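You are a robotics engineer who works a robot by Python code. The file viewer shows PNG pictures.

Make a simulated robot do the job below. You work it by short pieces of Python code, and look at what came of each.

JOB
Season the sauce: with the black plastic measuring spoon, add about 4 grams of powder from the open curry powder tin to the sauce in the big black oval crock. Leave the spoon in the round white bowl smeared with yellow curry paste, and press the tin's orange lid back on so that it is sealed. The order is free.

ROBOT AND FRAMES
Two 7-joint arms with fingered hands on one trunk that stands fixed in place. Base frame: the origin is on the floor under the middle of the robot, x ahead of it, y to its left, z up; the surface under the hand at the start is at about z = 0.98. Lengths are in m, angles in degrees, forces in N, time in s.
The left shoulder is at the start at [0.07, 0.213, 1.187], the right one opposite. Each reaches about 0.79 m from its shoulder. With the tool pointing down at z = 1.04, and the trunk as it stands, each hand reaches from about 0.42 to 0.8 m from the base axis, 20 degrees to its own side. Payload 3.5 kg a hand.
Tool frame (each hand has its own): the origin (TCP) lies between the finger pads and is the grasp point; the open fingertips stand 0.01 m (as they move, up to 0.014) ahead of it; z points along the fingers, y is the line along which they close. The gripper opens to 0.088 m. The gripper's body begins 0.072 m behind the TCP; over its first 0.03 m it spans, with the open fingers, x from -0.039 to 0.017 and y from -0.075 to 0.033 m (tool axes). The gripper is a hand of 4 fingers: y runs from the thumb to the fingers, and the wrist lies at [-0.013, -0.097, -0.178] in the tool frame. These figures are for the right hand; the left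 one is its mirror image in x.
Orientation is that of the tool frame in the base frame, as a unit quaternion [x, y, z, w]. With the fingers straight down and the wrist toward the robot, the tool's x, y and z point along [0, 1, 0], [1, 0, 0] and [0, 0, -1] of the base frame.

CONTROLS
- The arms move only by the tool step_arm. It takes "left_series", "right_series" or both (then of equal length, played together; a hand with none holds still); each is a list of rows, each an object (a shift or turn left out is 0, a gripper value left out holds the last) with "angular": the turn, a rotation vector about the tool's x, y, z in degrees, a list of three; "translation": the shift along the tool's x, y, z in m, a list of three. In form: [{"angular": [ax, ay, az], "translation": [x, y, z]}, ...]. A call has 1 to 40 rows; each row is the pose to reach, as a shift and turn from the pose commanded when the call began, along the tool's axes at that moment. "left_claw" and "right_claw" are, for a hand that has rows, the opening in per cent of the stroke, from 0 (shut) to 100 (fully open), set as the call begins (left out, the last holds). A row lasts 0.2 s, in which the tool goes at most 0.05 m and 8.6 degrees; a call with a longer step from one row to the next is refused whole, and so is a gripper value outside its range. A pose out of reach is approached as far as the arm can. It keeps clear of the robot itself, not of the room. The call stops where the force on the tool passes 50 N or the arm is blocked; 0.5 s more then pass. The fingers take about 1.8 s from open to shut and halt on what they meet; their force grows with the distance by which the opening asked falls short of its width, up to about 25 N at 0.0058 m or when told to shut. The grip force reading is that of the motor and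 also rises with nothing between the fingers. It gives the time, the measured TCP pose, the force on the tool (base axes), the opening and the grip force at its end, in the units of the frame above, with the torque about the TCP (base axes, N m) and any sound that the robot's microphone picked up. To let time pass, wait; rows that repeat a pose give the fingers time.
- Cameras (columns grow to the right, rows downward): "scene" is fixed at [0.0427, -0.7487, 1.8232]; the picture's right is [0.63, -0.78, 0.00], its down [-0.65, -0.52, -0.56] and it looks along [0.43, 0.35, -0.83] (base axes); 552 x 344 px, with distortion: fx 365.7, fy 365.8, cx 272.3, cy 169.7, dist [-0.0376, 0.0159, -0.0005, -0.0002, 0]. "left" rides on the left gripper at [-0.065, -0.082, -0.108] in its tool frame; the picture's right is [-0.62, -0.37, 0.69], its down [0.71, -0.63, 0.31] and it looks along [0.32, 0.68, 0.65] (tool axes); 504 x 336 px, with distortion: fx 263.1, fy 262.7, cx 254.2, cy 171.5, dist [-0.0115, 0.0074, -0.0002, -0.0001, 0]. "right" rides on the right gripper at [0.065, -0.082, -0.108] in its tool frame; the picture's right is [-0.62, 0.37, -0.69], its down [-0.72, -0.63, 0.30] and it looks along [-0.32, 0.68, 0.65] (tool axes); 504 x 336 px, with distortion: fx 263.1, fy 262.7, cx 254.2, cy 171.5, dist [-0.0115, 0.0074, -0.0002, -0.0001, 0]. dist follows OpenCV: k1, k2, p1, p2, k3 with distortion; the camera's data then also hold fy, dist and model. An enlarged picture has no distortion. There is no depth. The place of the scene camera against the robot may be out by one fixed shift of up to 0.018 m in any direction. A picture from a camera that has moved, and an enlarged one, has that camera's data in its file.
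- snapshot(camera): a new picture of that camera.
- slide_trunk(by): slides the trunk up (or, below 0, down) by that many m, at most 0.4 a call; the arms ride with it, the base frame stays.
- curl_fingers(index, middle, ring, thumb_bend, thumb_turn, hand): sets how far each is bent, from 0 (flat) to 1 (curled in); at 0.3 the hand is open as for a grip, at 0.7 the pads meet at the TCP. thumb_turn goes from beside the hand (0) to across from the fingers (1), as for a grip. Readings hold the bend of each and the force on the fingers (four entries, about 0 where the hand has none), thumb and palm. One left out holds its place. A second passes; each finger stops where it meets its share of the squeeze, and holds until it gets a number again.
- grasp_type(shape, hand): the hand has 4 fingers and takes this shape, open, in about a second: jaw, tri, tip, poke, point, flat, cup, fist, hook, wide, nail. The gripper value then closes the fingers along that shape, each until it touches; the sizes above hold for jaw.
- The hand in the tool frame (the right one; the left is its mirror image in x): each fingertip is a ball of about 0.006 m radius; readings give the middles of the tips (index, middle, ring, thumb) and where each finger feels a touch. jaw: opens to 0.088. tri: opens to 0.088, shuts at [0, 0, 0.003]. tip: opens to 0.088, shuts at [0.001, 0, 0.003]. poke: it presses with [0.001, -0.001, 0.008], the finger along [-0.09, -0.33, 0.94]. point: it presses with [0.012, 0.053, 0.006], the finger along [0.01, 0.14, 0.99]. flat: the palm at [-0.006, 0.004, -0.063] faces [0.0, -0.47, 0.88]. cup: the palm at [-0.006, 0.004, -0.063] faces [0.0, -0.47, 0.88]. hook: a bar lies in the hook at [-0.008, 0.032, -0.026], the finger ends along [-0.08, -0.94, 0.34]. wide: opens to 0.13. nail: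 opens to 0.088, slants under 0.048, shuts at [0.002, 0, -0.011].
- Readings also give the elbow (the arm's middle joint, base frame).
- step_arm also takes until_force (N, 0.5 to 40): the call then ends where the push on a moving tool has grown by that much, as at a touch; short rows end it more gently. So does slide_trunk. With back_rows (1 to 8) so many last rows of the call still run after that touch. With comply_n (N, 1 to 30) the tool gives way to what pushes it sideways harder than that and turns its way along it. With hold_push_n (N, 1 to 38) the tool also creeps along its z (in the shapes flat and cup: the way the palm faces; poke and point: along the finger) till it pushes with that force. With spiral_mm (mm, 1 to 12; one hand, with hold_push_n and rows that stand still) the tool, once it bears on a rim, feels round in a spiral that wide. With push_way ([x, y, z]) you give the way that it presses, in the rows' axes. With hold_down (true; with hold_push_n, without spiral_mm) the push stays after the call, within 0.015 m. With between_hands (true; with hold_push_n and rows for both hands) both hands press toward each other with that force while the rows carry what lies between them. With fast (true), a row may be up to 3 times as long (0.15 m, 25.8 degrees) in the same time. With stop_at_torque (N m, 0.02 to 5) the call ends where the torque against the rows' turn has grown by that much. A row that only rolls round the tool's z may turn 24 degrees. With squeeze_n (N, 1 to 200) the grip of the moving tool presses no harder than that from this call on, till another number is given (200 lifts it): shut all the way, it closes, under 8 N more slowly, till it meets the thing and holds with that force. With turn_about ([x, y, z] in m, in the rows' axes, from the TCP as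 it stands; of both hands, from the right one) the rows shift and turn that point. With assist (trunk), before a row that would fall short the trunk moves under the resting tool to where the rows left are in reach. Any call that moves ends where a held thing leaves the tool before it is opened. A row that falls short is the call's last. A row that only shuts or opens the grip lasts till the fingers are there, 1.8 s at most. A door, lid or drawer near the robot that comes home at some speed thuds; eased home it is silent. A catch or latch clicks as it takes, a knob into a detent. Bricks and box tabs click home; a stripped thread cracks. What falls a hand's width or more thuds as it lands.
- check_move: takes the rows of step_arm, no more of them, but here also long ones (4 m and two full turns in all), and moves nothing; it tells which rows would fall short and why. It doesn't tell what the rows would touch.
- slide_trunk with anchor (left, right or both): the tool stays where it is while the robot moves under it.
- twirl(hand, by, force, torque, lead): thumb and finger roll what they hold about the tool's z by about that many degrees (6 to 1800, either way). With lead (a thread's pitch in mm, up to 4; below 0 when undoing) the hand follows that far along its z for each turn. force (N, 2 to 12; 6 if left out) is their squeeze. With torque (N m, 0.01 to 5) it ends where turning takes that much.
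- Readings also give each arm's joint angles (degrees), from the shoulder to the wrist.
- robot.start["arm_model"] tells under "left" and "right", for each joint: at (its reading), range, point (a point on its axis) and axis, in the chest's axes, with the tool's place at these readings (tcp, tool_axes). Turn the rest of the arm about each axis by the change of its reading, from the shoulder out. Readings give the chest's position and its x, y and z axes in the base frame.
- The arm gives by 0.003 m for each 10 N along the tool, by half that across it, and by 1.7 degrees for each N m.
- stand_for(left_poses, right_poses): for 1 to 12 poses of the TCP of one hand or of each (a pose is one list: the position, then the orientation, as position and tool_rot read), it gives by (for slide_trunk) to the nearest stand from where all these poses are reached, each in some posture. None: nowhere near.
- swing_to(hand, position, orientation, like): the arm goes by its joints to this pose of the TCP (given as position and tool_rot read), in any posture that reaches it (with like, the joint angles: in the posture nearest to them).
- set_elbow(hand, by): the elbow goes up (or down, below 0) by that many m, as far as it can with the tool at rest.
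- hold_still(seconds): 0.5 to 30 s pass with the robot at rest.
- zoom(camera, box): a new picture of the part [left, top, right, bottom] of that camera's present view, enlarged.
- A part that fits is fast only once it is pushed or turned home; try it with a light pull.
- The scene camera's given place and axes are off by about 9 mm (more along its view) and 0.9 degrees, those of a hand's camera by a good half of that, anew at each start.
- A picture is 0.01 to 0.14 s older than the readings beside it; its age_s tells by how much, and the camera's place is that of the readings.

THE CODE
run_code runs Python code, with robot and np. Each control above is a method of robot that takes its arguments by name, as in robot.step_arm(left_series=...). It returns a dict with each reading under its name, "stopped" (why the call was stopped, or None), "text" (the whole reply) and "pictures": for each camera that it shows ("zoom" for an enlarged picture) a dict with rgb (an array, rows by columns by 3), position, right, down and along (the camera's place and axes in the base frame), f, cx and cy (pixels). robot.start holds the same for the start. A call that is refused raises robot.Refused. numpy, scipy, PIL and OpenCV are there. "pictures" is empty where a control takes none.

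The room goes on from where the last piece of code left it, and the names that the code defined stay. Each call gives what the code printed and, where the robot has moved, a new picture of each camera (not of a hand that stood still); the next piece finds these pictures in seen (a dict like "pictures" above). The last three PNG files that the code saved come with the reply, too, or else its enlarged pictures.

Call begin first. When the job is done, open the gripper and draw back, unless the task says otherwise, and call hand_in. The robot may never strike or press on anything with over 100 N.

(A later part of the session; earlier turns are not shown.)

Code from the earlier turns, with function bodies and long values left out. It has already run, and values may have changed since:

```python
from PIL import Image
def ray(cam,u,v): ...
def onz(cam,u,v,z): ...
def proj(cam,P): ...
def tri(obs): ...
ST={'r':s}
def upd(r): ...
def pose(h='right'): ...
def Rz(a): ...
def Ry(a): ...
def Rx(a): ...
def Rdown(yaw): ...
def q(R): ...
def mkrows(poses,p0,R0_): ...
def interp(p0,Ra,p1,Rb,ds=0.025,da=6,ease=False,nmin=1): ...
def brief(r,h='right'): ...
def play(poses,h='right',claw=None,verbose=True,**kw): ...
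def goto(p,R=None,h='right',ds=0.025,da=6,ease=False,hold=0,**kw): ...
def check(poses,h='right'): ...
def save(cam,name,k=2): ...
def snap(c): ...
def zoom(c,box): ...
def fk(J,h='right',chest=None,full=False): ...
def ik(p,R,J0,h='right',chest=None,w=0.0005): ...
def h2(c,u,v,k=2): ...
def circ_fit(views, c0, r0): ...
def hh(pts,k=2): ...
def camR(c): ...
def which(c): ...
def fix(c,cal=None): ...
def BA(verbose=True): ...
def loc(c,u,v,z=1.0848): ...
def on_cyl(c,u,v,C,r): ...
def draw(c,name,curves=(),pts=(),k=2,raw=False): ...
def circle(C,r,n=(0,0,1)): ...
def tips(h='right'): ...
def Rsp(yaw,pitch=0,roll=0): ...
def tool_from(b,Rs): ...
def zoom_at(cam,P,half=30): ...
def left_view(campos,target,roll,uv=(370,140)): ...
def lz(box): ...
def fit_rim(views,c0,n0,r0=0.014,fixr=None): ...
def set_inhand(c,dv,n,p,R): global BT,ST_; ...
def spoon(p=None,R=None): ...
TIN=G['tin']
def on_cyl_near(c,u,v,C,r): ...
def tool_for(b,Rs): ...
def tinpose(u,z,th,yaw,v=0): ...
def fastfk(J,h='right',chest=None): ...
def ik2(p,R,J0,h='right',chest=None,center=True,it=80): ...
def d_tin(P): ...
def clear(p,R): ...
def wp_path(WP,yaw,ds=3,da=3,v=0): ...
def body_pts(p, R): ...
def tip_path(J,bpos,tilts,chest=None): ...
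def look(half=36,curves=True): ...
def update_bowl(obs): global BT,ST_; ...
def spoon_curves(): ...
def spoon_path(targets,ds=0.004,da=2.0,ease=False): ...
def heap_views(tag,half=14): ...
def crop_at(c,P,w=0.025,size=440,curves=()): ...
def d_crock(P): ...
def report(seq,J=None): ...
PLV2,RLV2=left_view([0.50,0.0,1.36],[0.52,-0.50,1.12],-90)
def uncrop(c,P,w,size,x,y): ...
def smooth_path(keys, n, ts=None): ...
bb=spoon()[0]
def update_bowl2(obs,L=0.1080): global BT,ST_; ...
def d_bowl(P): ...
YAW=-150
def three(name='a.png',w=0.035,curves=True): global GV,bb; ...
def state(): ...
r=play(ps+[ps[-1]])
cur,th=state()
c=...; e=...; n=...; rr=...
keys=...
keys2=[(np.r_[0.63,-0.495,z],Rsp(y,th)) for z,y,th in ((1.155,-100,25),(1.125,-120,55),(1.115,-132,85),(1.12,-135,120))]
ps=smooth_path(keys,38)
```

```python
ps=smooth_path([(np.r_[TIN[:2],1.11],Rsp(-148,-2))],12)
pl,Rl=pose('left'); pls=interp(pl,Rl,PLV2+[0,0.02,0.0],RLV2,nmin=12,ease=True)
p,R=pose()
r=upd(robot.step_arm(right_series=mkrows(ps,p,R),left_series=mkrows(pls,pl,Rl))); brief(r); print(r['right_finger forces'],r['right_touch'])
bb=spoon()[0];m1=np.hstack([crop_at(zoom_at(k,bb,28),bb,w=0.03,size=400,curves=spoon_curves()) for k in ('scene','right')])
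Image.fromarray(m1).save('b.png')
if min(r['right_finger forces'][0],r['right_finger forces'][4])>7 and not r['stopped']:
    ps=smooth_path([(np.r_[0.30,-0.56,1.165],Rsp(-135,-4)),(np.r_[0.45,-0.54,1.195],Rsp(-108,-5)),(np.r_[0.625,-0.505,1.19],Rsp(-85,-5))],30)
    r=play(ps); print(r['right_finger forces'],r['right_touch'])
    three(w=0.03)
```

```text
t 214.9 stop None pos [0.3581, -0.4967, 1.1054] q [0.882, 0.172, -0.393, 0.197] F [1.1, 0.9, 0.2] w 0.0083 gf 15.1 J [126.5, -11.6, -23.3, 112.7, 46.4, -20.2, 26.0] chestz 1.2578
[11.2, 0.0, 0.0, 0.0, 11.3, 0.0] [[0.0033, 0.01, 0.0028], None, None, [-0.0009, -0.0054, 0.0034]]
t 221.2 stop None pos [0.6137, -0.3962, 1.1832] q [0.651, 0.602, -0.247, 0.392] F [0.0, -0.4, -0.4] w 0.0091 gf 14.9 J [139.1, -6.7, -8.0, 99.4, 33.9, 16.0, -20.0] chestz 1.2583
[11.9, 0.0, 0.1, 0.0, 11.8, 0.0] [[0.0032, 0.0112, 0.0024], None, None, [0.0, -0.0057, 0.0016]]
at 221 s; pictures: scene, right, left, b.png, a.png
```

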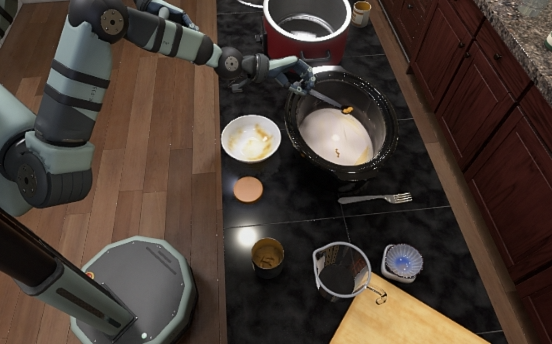

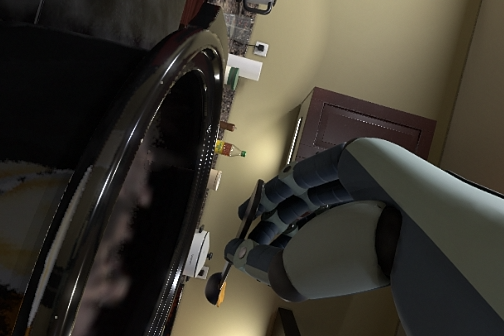

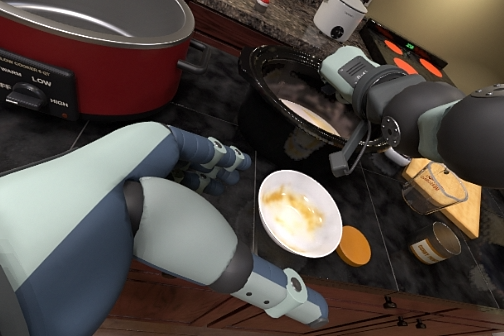

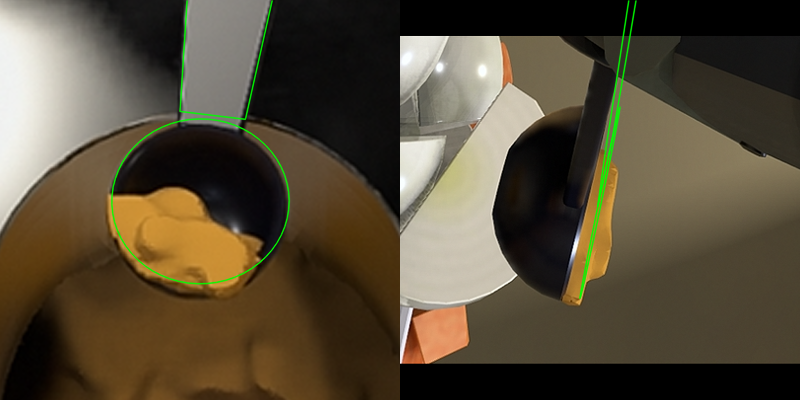

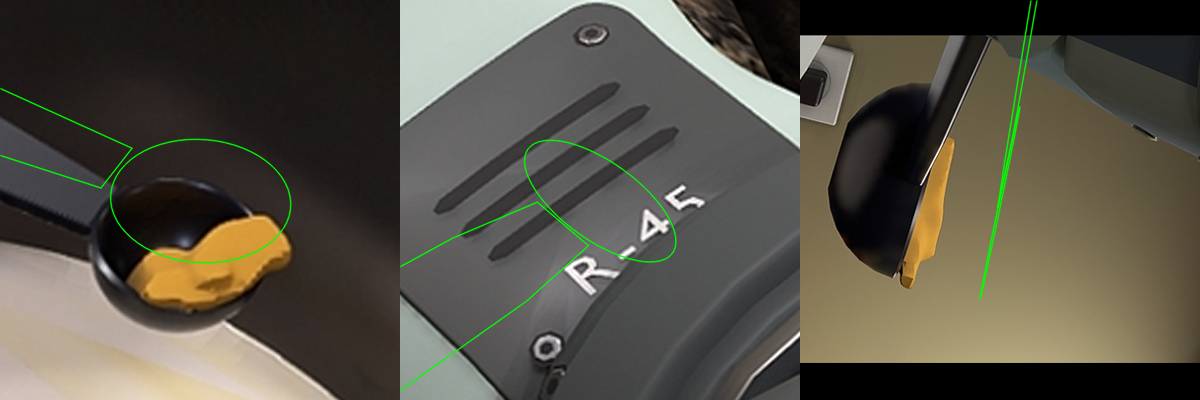

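```python
update_bowl2([uncrop(GV['scene'],bb,0.03,400,180,241),uncrop(GV['right'],bb,0.03,400,122,178)])
b,Rs=spoon();print(b,Rs)
seqv=[]
def grab():
    bb=spoon()[0]
    v={k:zoom_at(k,bb,28) for k in ('scene','right')}
    seqv.append((bb,v))
    return np.vstack([crop_at(v[k],bb,w=0.03,size=260) for k in v])
ims=[]
ps=smooth_path([(np.r_[0.635,-0.49,1.165],Rsp(-115,15))],12)
r=play(ps);ims.append(grab())
for y,th in ((-122,25),(-127,33),(-130,41),(-132,49)):
    ps=smooth_path([(np.r_[0.635,-0.49,1.165-(th-15)*0.0008],Rsp(y,th))],4)
    r=play(ps,verbose=False);ims.append(grab());print(r['time'],r['stopped'],r['right_finger forces'])
Image.fromarray(np.hstack(ims)).save('a.png')
save(zoom('scene',[305,115,375,175]),'b.png',2)
```

```text
bowl in tool [-0.0582  0.0072  0.0898] resid 0.0008 len 0.1079 pitch 56.0
[ 0.6253 -0.5028  1.1796] [[ 0.0947  0.9955  0.0058]
 [-0.9953  0.0948 -0.0173]
 [-0.0178 -0.0041  0.9998]]
t 224.7 stop None pos [0.6787, -0.3953, 1.1939] q [0.832, 0.428, -0.251, 0.248] F [0.0, -0.4, 0.1] w 0.0091 gf 14.9 J [110.2, -8.0, -18.5, 35.3, 50.7, -39.0, -19.3] chestz 1.2583
226.6 None [11.1, 0.0, 0.0, 0.1, 11.0, 0.1]
228.1 None [11.8, 0.0, 0.0, 0.1, 11.8, 0.1]
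230.2 None [11.5, 0.0, 0.0, 0.1, 11.5, 0.0]
231.5 None [11.4, 0.0, 0.0, 0.0, 11.6, 0.0]
at 232 s; pictures: scene, right, a.png, b.png
```

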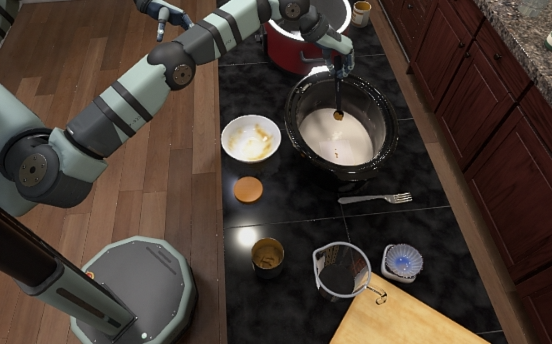

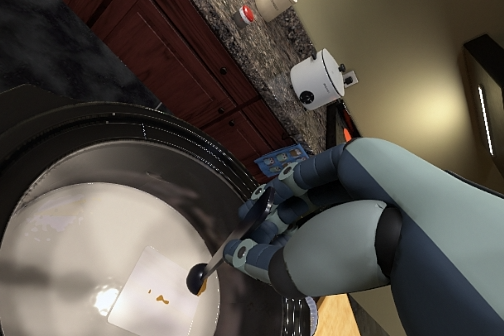

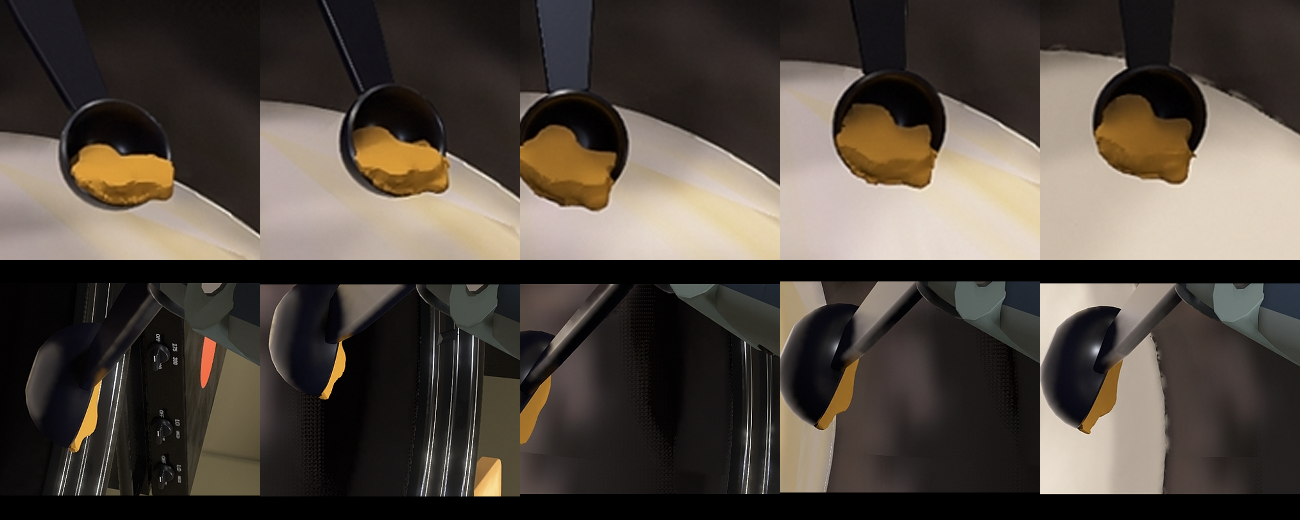

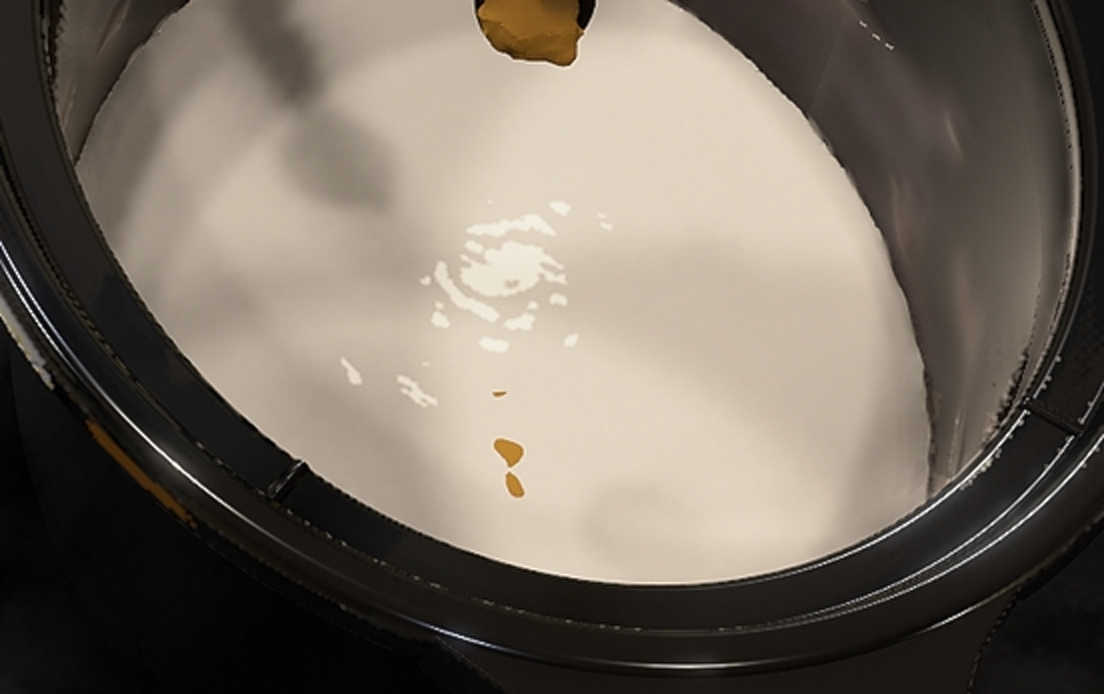

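```python
bb,v=seqv[-1]
update_bowl2([uncrop(v['scene'],bb,0.03,260,110,120),uncrop(v['right'],bb,0.03,260,62,110)])
b,Rs=spoon();print(b,Rs,np.degrees(np.arccos(Rs[2,2])),ST['r']['right_touch'],ST['r']['right_fingertips'])
th0=np.degrees(np.arcsin(-Rs[2,0]))
ims=[]
for y,th in [(-132,th0+6*i) for i in range(1,6)]:
    ps=smooth_path([(np.r_[0.635,-0.49,1.125],Rsp(y,th))],4)
    r=play(ps,verbose=False);ims.append(grab());print(th,r['time'],r['stopped'],r['right_finger forces'])
Image.fromarray(np.hstack(ims)).save('a.png')
save(zoom('scene',[305,115,375,175]),'b.png',2)
```

```text
bowl in tool [-0.0447  0.0039  0.0982] resid 0.0003 len 0.1083 pitch 64.5
[ 0.6439 -0.4798  1.1281] [[-0.3581  0.7428 -0.5657]
 [-0.398  -0.6695 -0.6272]
 [-0.8446  0.0006  0.5354]] 57.63045124802082 [[0.0032, 0.0109, 0.0029], None, None, [-0.0002, -0.0074, 0.0029]] [[0.0038, 0.0125, 0.003], [-0.0092, 0.0036, 0.0017], [-0.0225, 0.0058, -0.0009], [-0.0015, -0.0112, 0.0039]]
63.630429935959825 233.6 None [11.0, 0.1, 0.0, 0.0, 11.1, 0.0]
69.63042993595982 235.8 None [11.9, 0.0, 0.0, 0.1, 11.9, 0.1]
75.63042993595982 237.3 None [11.9, 0.0, 0.0, 0.0, 12.0, 0.0]
81.63042993595982 238.4 None [11.6, 0.0, 0.1, 0.0, 11.7, 0.1]
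87.63042993595982 239.9 None [11.6, 0.0, 0.0, 0.1, 11.6, 0.1]
at 240 s; pictures: scene, right, a.png, b.png
```

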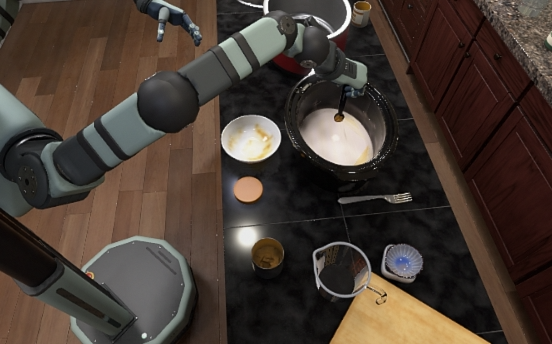

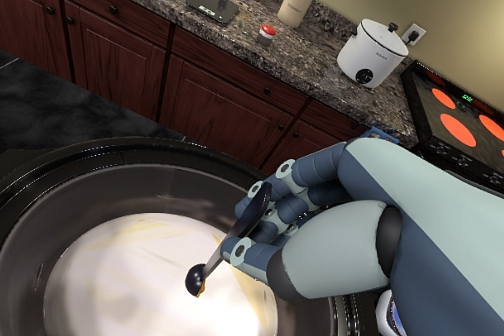

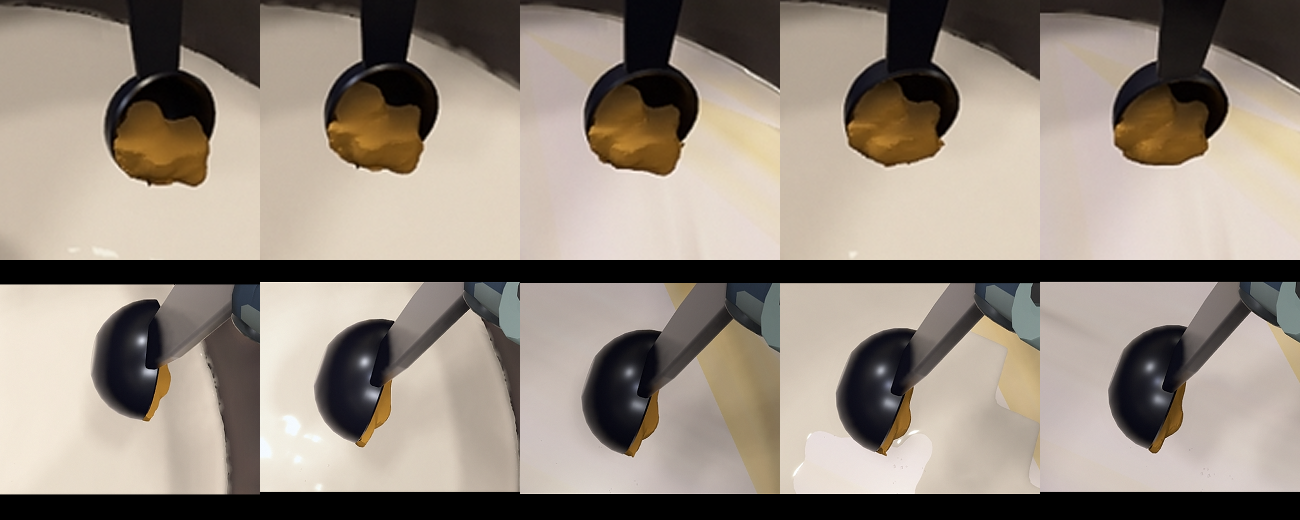

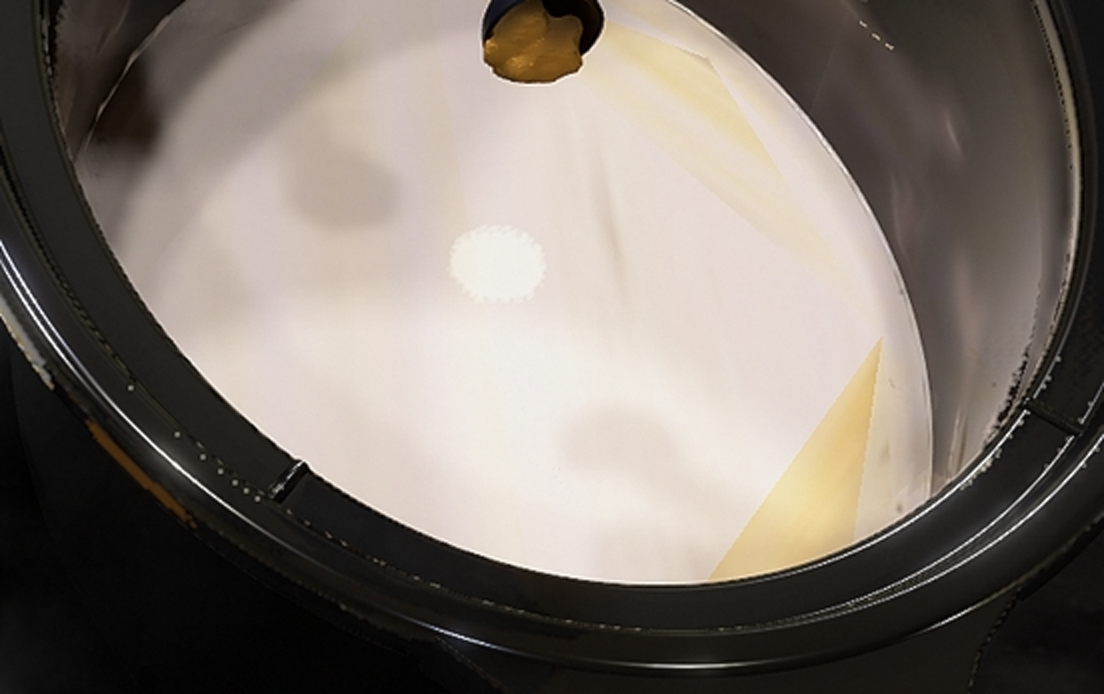

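```python
bb,v=seqv[-1]
update_bowl2([uncrop(v['scene'],bb,0.03,260,134,118),uncrop(v['right'],bb,0.03,260,134,130)])
b,Rs=spoon();print(b,Rs,np.degrees(np.arccos(Rs[2,2])))
steps=[(np.r_[0.635,-0.49,1.12],Rsp(-132,th)) for th in (92,98,104,110,116)]
report(steps[-1:]+[(np.r_[0.635,-0.49,1.125],Rsp(-132,145))])
ims=[]
for k in steps:
    ps=smooth_path([k],4)
    r=play(ps,verbose=False);ims.append(grab());print(r['time'],r['stopped'],r['right_finger forces'])
Image.fromarray(np.hstack(ims)).save('a.png')
save(zoom('scene',[305,115,375,175]),'b.png',2)
```

```text
bowl in tool [-0.0438  0.0042  0.0971] resid 0.0015 len 0.1069 pitch 64.6
[ 0.6348 -0.4881  1.128 ] [[-0.025   0.7458 -0.6656]
 [-0.0277 -0.6661 -0.7453]
 [-0.9993 -0.0002  0.0373]] 87.86057151711991
[ 0.635 -0.49   1.12 ] tilt 116 [138.  71.  49.  71.  43.  -9. -12.] m32 e0 a0.0 crock 0.086 left 0.392 wrist [ 0.43 -0.55  1.33]
[ 0.635 -0.49   1.125] tilt 145 [117.  88.  58.  75.  10. -20.   0.] m53 e0 a0.0 crock 0.019 left 0.440 wrist [ 0.38 -0.61  1.22]
241.6 None [11.6, 0.0, 0.1, 0.0, 11.6, 0.0]
242.9 None [11.6, 0.1, 0.0, 0.1, 11.7, 0.0]
244.1 None [11.6, 0.0, 0.0, 0.1, 11.7, 0.1]
245.2 None [11.6, 0.0, 0.0, 0.0, 11.7, 0.1]
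246.5 None [11.6, 0.0, 0.0, 0.0, 11.7, 0.0]
at 247 s; pictures: scene, right, a.png, b.png
```

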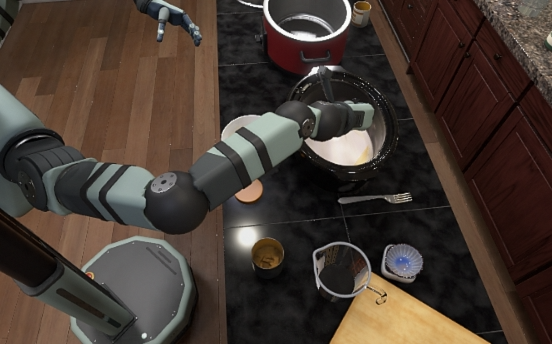

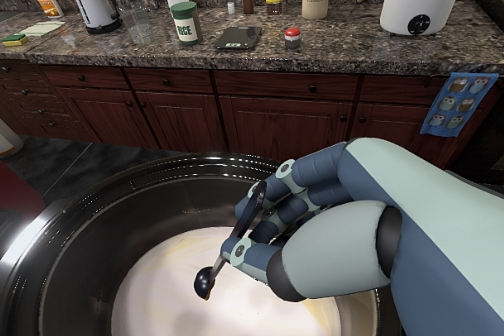

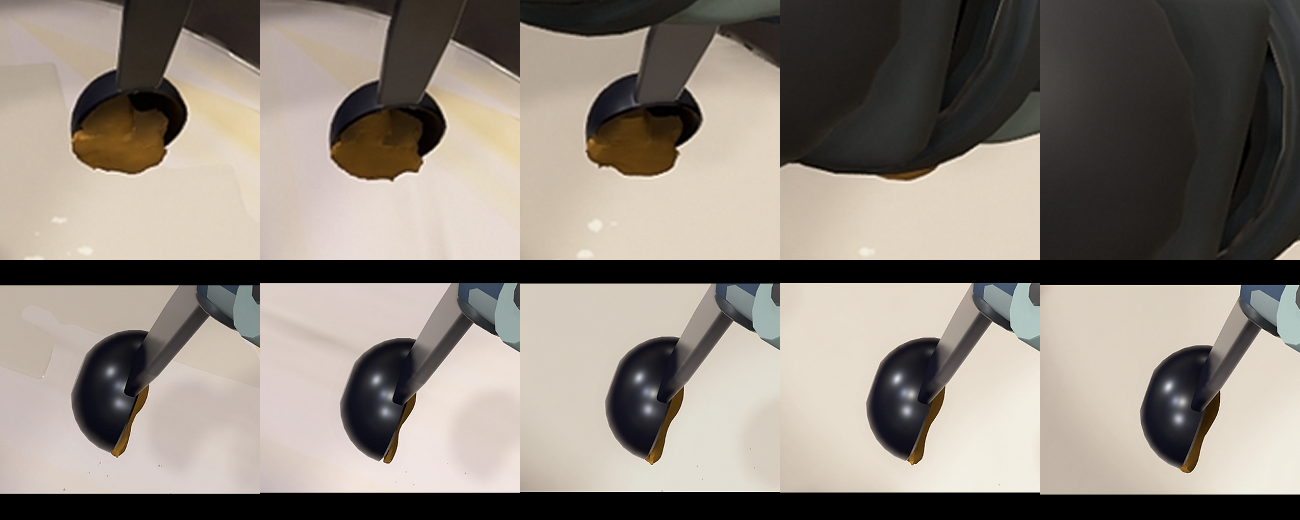

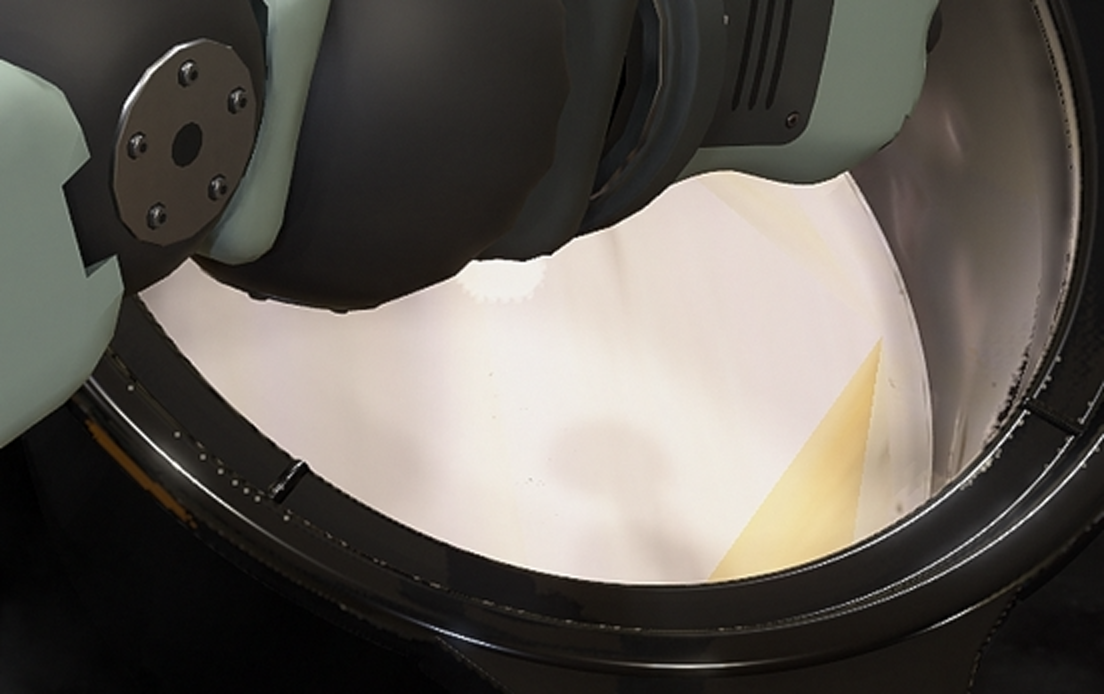

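```python
steps=[(np.r_[0.64,-0.485,z],Rsp(-132,th)) for z,th in ((1.125,124),(1.13,132),(1.14,140))]
report(steps)
ims=[]
for k in steps:
    ps=smooth_path([k],4)
    r=play(ps,verbose=False);ims.append(grab());print(r['time'],r['stopped'],r['right_finger forces'],r['right_force'])
Image.fromarray(np.hstack(ims)).save('a.png')
save(zoom('right',[120,220,300,336]),'b.png',2)
```

```text
[ 0.64  -0.485  1.125] tilt 124 [133.  77.  54.  73.  38. -10. -11.] m37 e0 a0.0 crock 0.073 left 0.407 wrist [ 0.42 -0.56  1.31]
[ 0.64  -0.485  1.13 ] tilt 132 [121.  83.  66.  74.  32. -12. -10.] m49 e0 a0.0 crock 0.059 left 0.423 wrist [ 0.41 -0.58  1.28]
[ 0.64  -0.485  1.14 ] tilt 140 [113.  86.  71.  75.  23. -16.  -5.] m57 e0 a0.0 crock 0.047 left 0.430 wrist [ 0.39 -0.59  1.26]
248.3 None [11.6, 0.0, 0.1, 0.0, 11.6, 0.1] [-0.4, 0.5, -0.6]
249.4 None [11.4, 0.0, 0.1, 0.0, 11.4, 0.0] [0.8, 0.5, -0.2]
250.8 None [11.3, 0.1, 0.1, 0.1, 11.4, 0.0] [-0.1, -0.5, 1.0]
at 251 s; pictures: scene, right, a.png, b.png
```

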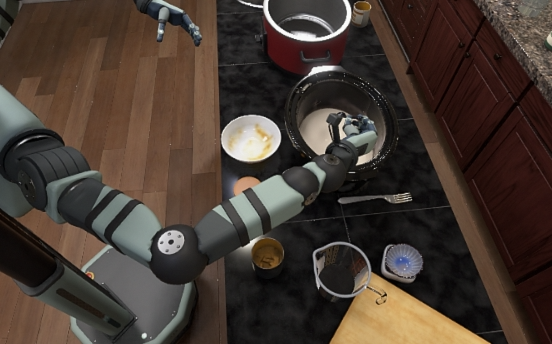

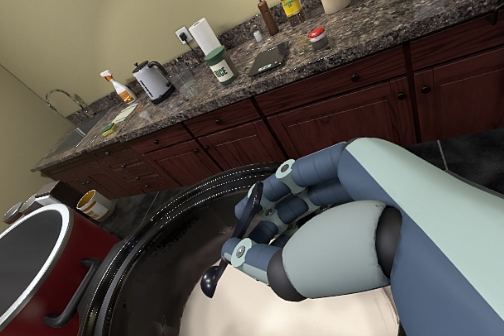

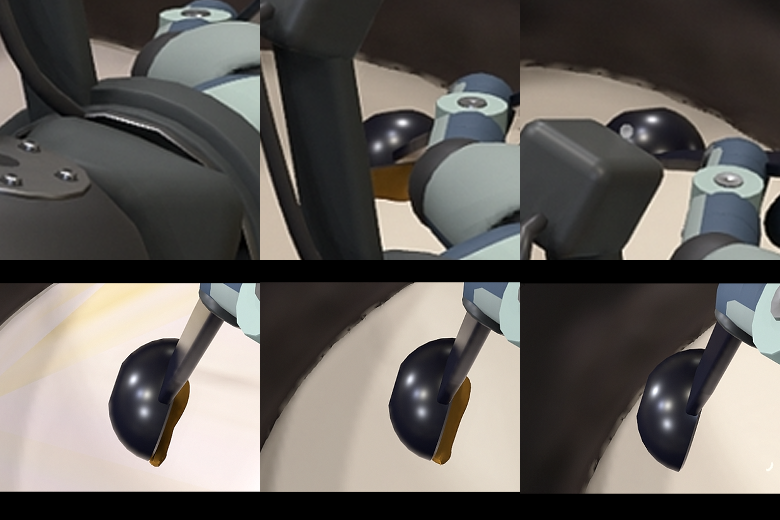

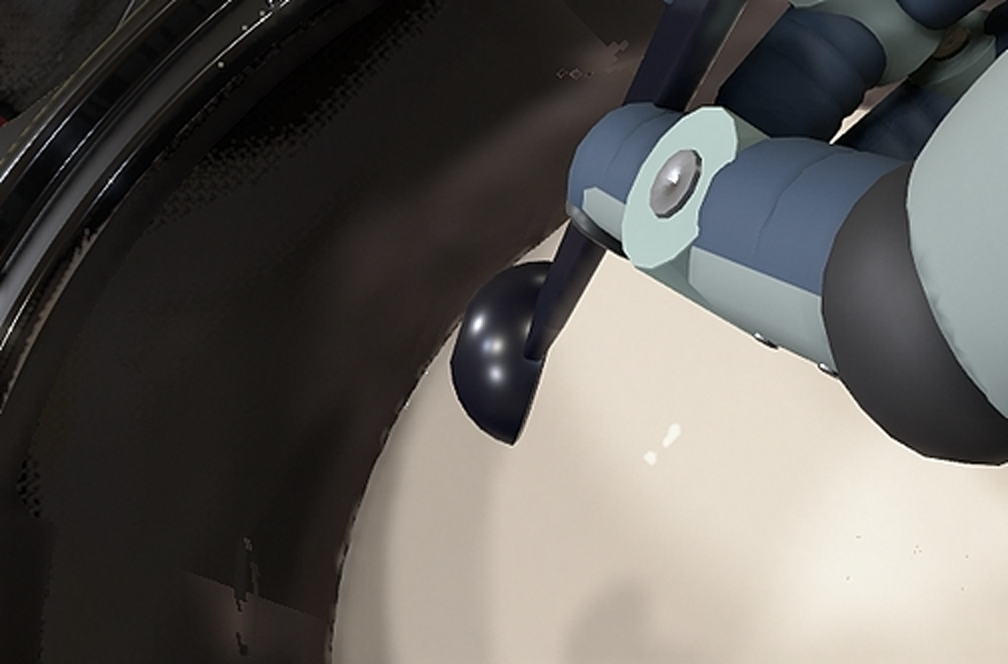

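```python
ps=smooth_path([(np.r_[0.635,-0.49,1.135],Rsp(-132,110)),(np.r_[0.625,-0.495,1.16],Rsp(-130,75))],16)
r=play(ps); print(r['right_finger forces'],r['right_touch'])
three(w=0.03)
save(zoom('scene',[285,90,395,180]),'b.png',2)
save(zoom('scene',[225,160,325,290]),'c.png',2)
```

```text
t 255.8 stop None pos [0.6431, -0.4723, 1.2646] q [0.945, 0.313, 0.095, -0.011] F [-0.1, 0.5, -0.2] w 0.0082 gf 15.2 J [135.8, 24.1, 15.7, 47.2, 52.4, -30.2, -10.1] chestz 1.2571
[11.3, 0.0, 0.0, 0.0, 11.4, 0.0] [[0.0063, 0.0107, 0.0029], None, None, [0.0022, -0.0062, 0.003]]
at 256 s; pictures: scene, right, a.png, b.png, c.png
```

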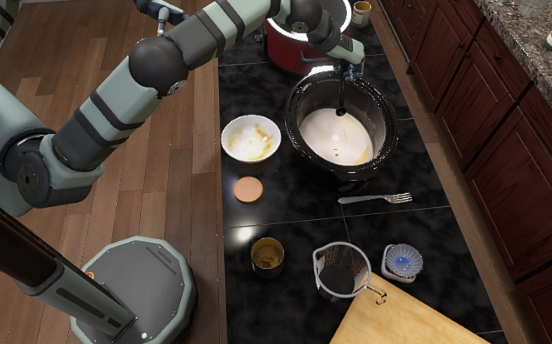

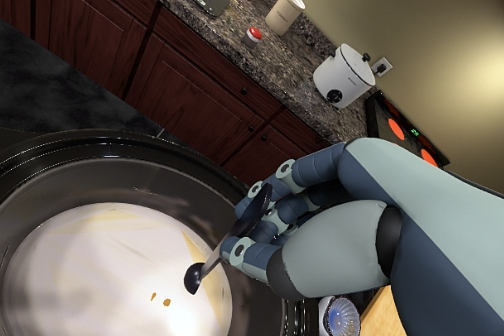

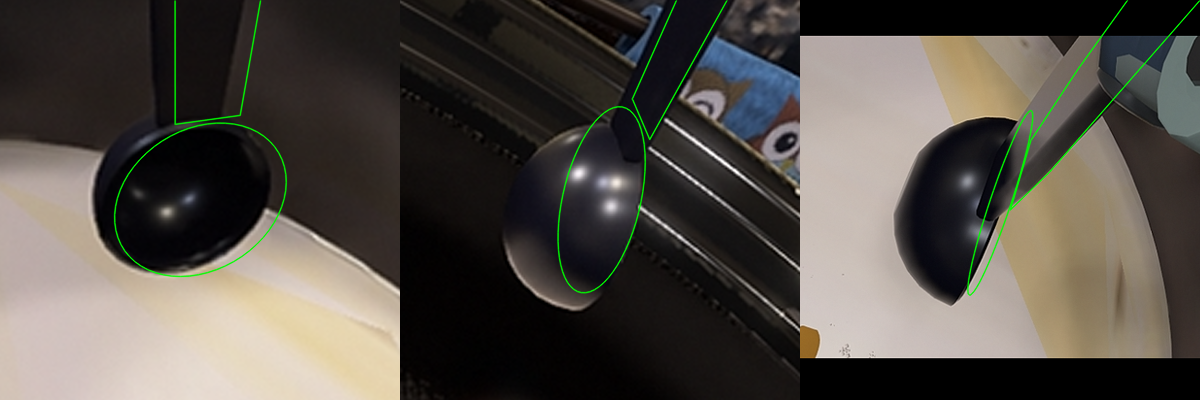

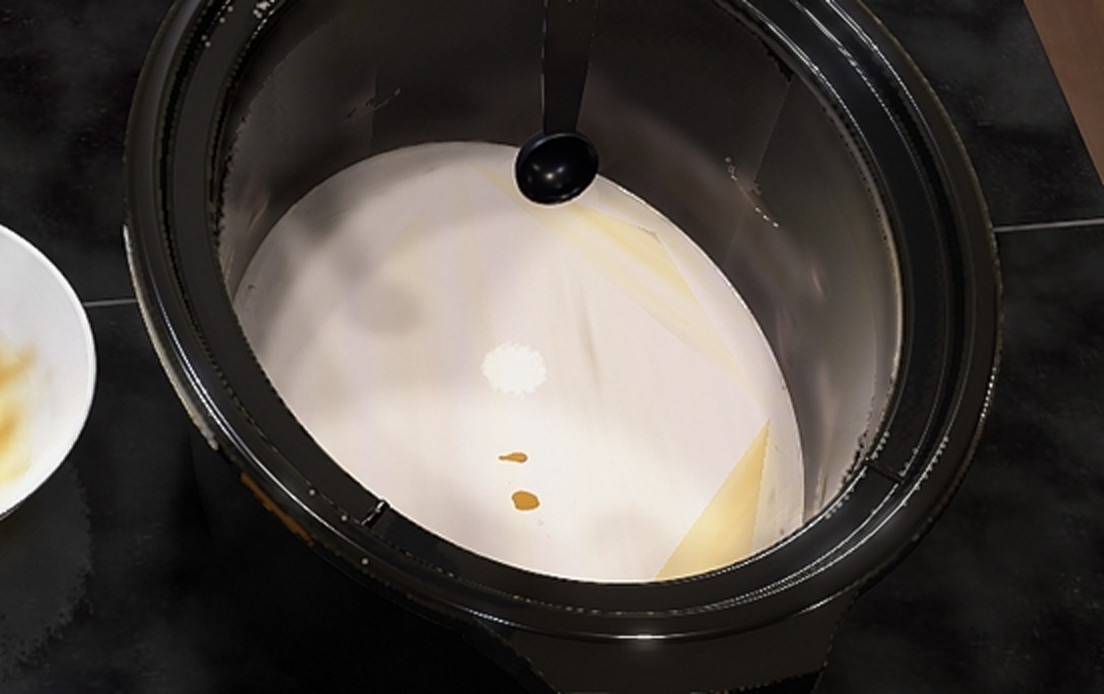

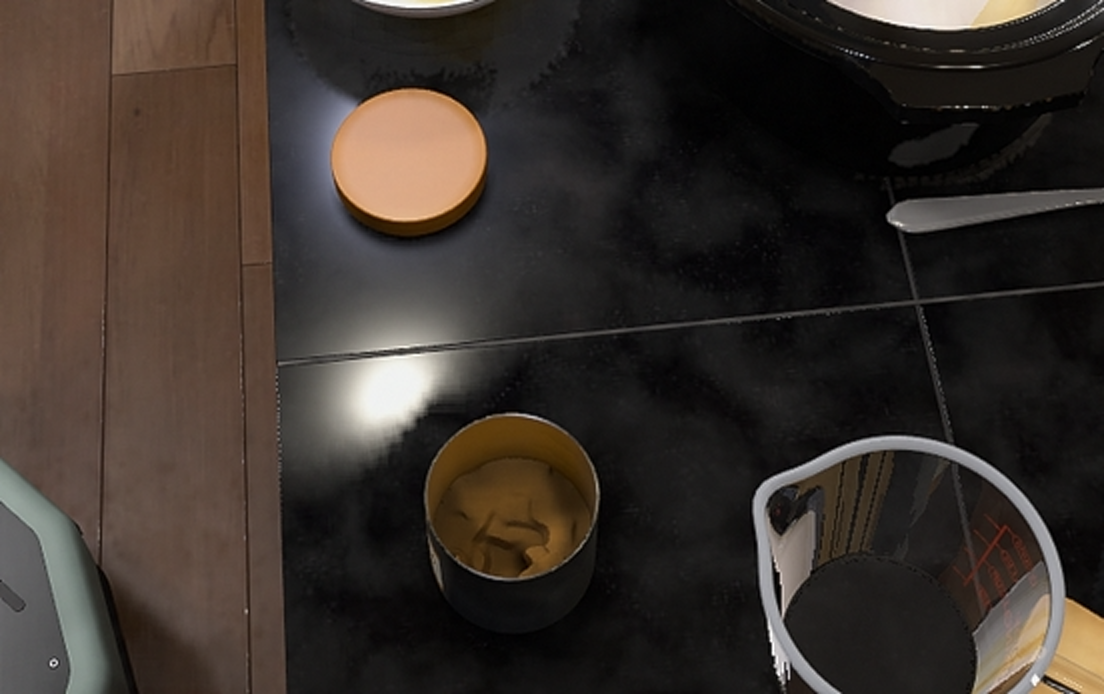

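```python
update_bowl2([uncrop(GV['scene'],bb,0.03,400,186,199),uncrop(GV['left'],bb,0.03,400,196,216),uncrop(GV['right'],bb,0.03,400,186,210)])
W1=zoom('scene',[210,105,295,172]);save(W1,'a.png',2)
W2=lz([240,160,360,265]);save(W2,'b.png',2)
```

```text
bowl in tool [-0.0435  0.0021  0.0982] resid 0.0007 len 0.1078 pitch 65.0
at 256 s; pictures: a.png, b.png
```

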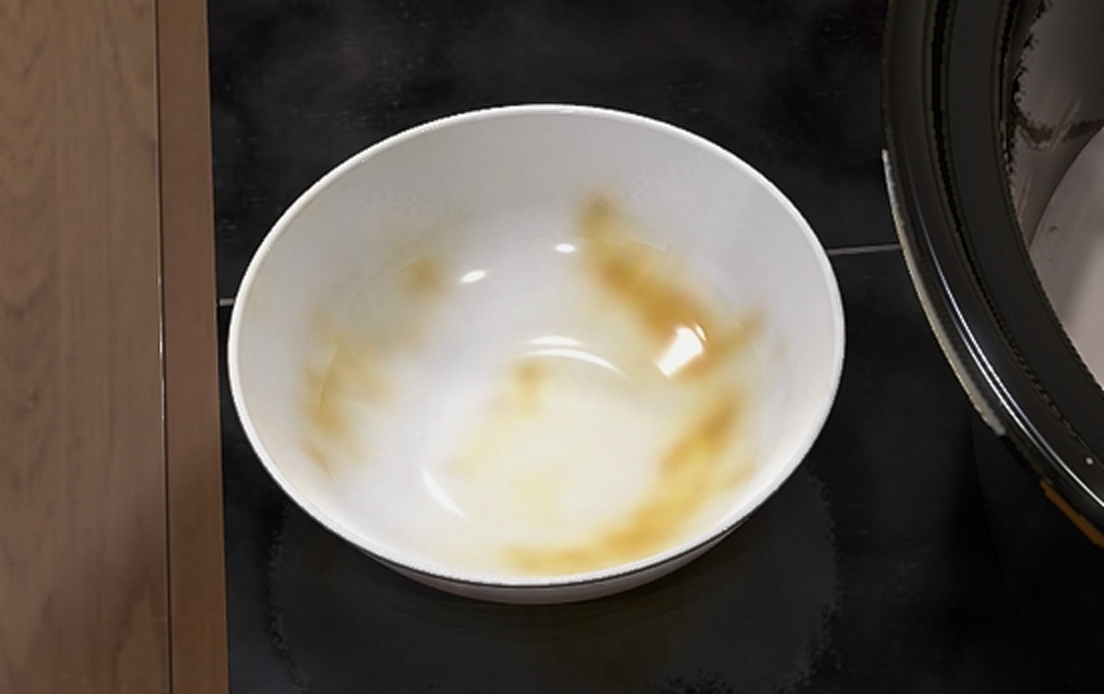

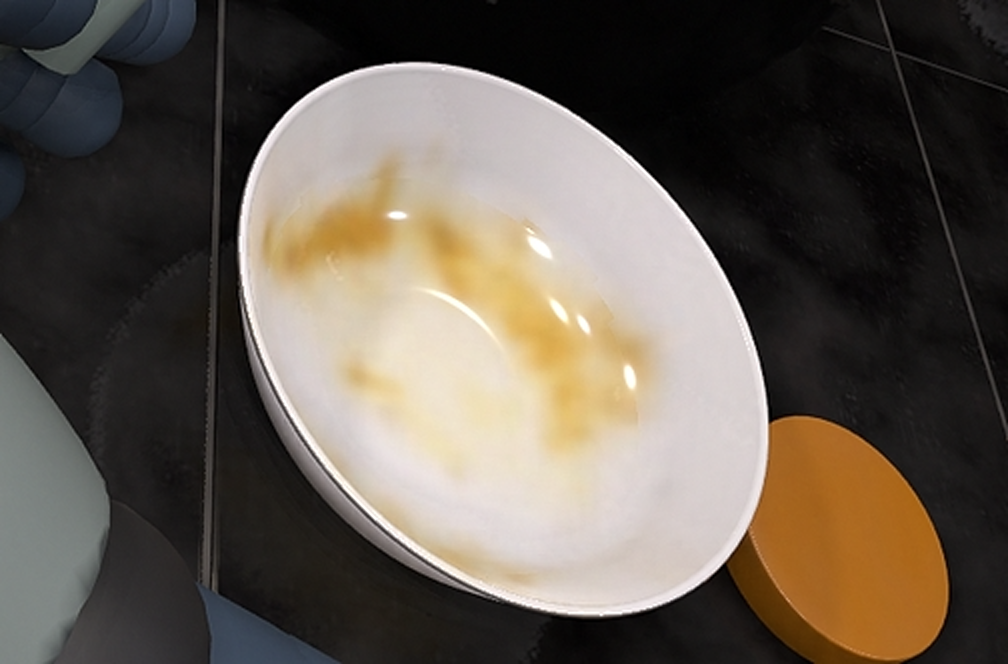

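```python
WB,e=circ_fit([(fix(W1),hh([(230,355),(265,240),(380,143),(545,104),(700,139),(810,232),(844,340),(810,450),(700,545),(530,584),(380,555),(270,470)])),
 (fix(W2),hh([(240,240),(270,133),(340,77),(415,62),(540,95),(660,190),(745,320),(768,430),(745,535),(680,597),(600,616),(480,590),(350,495),(265,370)]))],[0.506,-0.3025,1.035],0.083)
print(WB,e)
print('smear',tri([h2(fix(W1),526,378),h2(fix(W2),358,375)]),tri([h2(fix(W1),597,212),h2(fix(W2),272,240)]))
print('floor',circ_fit([(fix(W1),hh([(535,354),(580,356),(620,371),(424,475),(440,497),(462,514)])),(fix(W2),hh([(420,288),(460,303),(493,332)]))],[WB[0],WB[1],0.99],0.035))
def d_bowl(P): return np.hypot(abs(np.hypot(P[0]-WB[0],P[1]-WB[1])-WB[3]),max(P[2]-WB[2],0))
for yaw in (-45,-65,-85,-105,-130,-160):
    e=Rz(yaw)[:,0]
    keys=[(np.r_[WB[:2],1.17]+e*0.01,Rsp(yaw,60)),(np.r_[WB[:2],1.05]+e*0.02,Rsp(yaw,40)),(np.r_[WB[:2],1.005]+e*0.025,Rsp(yaw,22))]
    print(yaw);report(keys[1:]);print(check([tool_for(*k) for k in keys])[:200].replace('\n',' '))
```

```text
[ 0.5006 -0.3051  1.0377  0.0812] 0.0006225514867477674
smear (array([ 0.5148, -0.2869,  0.9914]), [0.0015985354162928143, 0.0015985354162929182]) (array([ 0.5577, -0.2759,  1.0144]), [0.0004521330096204788, 0.0004521330096204369])
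floor (array([ 0.4987, -0.3065,  0.9912,  0.0332]), np.float64(0.0007216294199897533))
-45
[ 0.515 -0.319  1.05 ] tilt 40 [139.  74.  53. 138.  54.  23. -75.] m6 e0 a0.0 crock 0.115 left 0.170 wrist [ 0.32 -0.29  1.27]
[ 0.518 -0.323  1.005] tilt 22 [ 108.   77.   49.  144.    9.   62. -122.] m0 e4 a0.6 crock 0.131 left 0.196 wrist [ 0.28 -0.25  1.16]
right hand would fall short: row 3 (row 3: joint 4 at its end (1 is at the shoulder); short by 0.045 m and 12.0 degrees; the last pose is in reach with the trunk moved by -0.25 m; with assist the robo
-65
[ 0.509 -0.323  1.05 ] tilt 40 [148.  40.  36. 137.  55.  30. -30.] m7 e0 a0.0 crock 0.114 left 0.137 wrist [ 0.34 -0.23  1.27]
[ 0.511 -0.328  1.005] tilt 22 [130.  -8.  22. 137.  68.  48.  21.] m7 e0 a0.0 crock 0.130 left 0.159 wrist [ 0.31 -0.18  1.16]
every row is in reach right fingertips at the last pose, as now bent (base frame): [[0.476, -0.232, 1.043], [0.469, -0.245, 1.053], [0.472, -0.253, 1.064], [0.455, -0.243, 1.041]]
-85
[ 0.502 -0.325  1.05 ] tilt 40 [147.  13.  31. 127.  58.  18.   3.] m17 e0 a0.0 crock 0.108 left 0.098 wrist [ 0.37 -0.17  1.27]
[ 0.503 -0.33   1.005] tilt 22 [128. -12.  27. 121.  71.  21.  22.] m11 e0 a0.0 crock 0.122 left 0.099 wrist [ 0.37 -0.12  1.16]
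every row is in reach right fingertips at the last pose, as now bent (base frame): [[0.502, -0.229, 1.043], [0.491, -0.239, 1.053], [0.491, -0.248, 1.064], [0.478, -0.232, 1.041]]
-105
[ 0.495 -0.324  1.05 ] tilt 40 [142.  -1.  27. 111.  62.  -1.  16.] m22 e0 a0.0 crock 0.096 left 0.049 wrist [ 0.43 -0.14  1.27]
[ 0.494 -0.329  1.005] tilt 22 [122. -17.  23.  98.  73.  -1.  17.] m6 e0 a0.0 crock 0.107 left 0.050 wrist [ 0.44 -0.09  1.16]
every row is in reach right fingertips at the last pose, as now bent (base frame): [[0.528, -0.236, 1.043], [0.514, -0.241, 1.053], [0.511, -0.249, 1.064], [0.504, -0.23, 1.041]]
-130
[ 0.488 -0.32   1.05 ] tilt 40 [132. -13.  16.  87.  66. -26.  21.] m10 e0 a0.0 crock 0.076 left 0.023 wrist [ 0.5  -0.12  1.27]
[ 0.485 -0.324  1.005] tilt 22 [106. -23.   4.  59.  79. -33.   4.] m0 e11 a1.5 crock 0.081 left 0.013 wrist [ 0.54 -0.08  1.16]
right hand would fall short: row 2, 3 (row 2: the arm would meet the other arm; short by 0.004 m and 1.0 degrees; the last pose is in reach with the trunk moved by -0.35 m; with assist the robot looks
-160
[ 0.482 -0.312  1.05 ] tilt 40 [110. -23. -27.  53.  56. -74.  27.] m0 e15 a2.1 crock 0.046 left 0.033 wrist [ 0.59 -0.15  1.27]
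[ 0.477 -0.314  1.005] tilt 22 [  87.  -17.  -55.   22.   -5. -101.   70.] m6 e0 a0.0 crock 0.043 left 0.068 wrist [ 0.65 -0.13  1.16]
right hand would fall short: row 2, 3 (row 2: the arm would meet the other arm; short by 0.036 m and 5.0 degrees; another posture of the arm reaches the last pose; with assist the robot looks for a pl
at 256 s; pictures: scene
```

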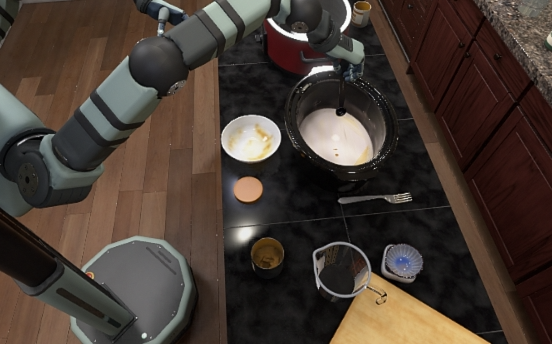

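```python
PLV3,RLV3=left_view([0.49,0.13,1.38],[0.48,-0.30,1.05],-90)
print(PLV3,check([(PLV3,RLV3)],'left')[:100])
YB=-80;eb=Rz(YB)[:,0]
keys=[(np.r_[0.60,-0.46,1.185],Rsp(YB-35,68)),(np.r_[0.52,-0.35,1.18],Rsp(YB-8,55)),(np.r_[WB[:2],1.05]+eb*0.03,Rsp(YB,38))]
ps=smooth_path(keys,32);print(check(ps)[:200])
print('spoon-crock',min(d_crock(spoon(*x)[0])-0.014 for x in ps),'hand-crock',min(d_crock(c)-rad for x in ps for c,rad in body_pts(*x)))
r=goto(PLV3,RLV3,h='left',ds=0.025)
r=play(ps);print(r['right_finger forces'],r['right_touch'])
three(w=0.04)
```

```text
[0.4948 0.0668 1.2436] every row is in reach
left fingertips at the last pose, as now bent (base frame): [[0.535, 0.043, 1.
every row is in reach
right fingertips at the last pose, as now bent (base frame): [[0.5, -0.248, 1.114], [0.49, -0.261, 1.121], [0.491, -0.273, 1.129], [0.476, -0.253, 1.112]]
spoon-crock 0.04429460143119353 hand-crock 0.10285623839487554
t 257.5 stop None pos [0.4955, 0.0675, 1.2432] q [0.686, 0.532, -0.486, 0.103] F [0.0, -0.5, -0.5] w 0.0877 gf 0.1 J [120.2, 43.1, 73.8, 88.8, 40.8, -47.4, -11.2] chestz 1.2576
t 264.7 stop None pos [0.4879, -0.2536, 1.1202] q [0.692, 0.682, -0.099, 0.216] F [0.3, -0.1, -0.4] w 0.0089 gf 15.0 J [150.4, 14.5, 26.9, 131.3, 53.4, 22.0, -2.3] chestz 1.256
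[12.0, 0.1, 0.0, 0.0, 11.9, 0.1] [[0.0061, 0.0103, 0.0031], None, None, [0.0014, -0.0068, 0.0022]]
at 265 s; pictures: scene, right, left, a.png
```

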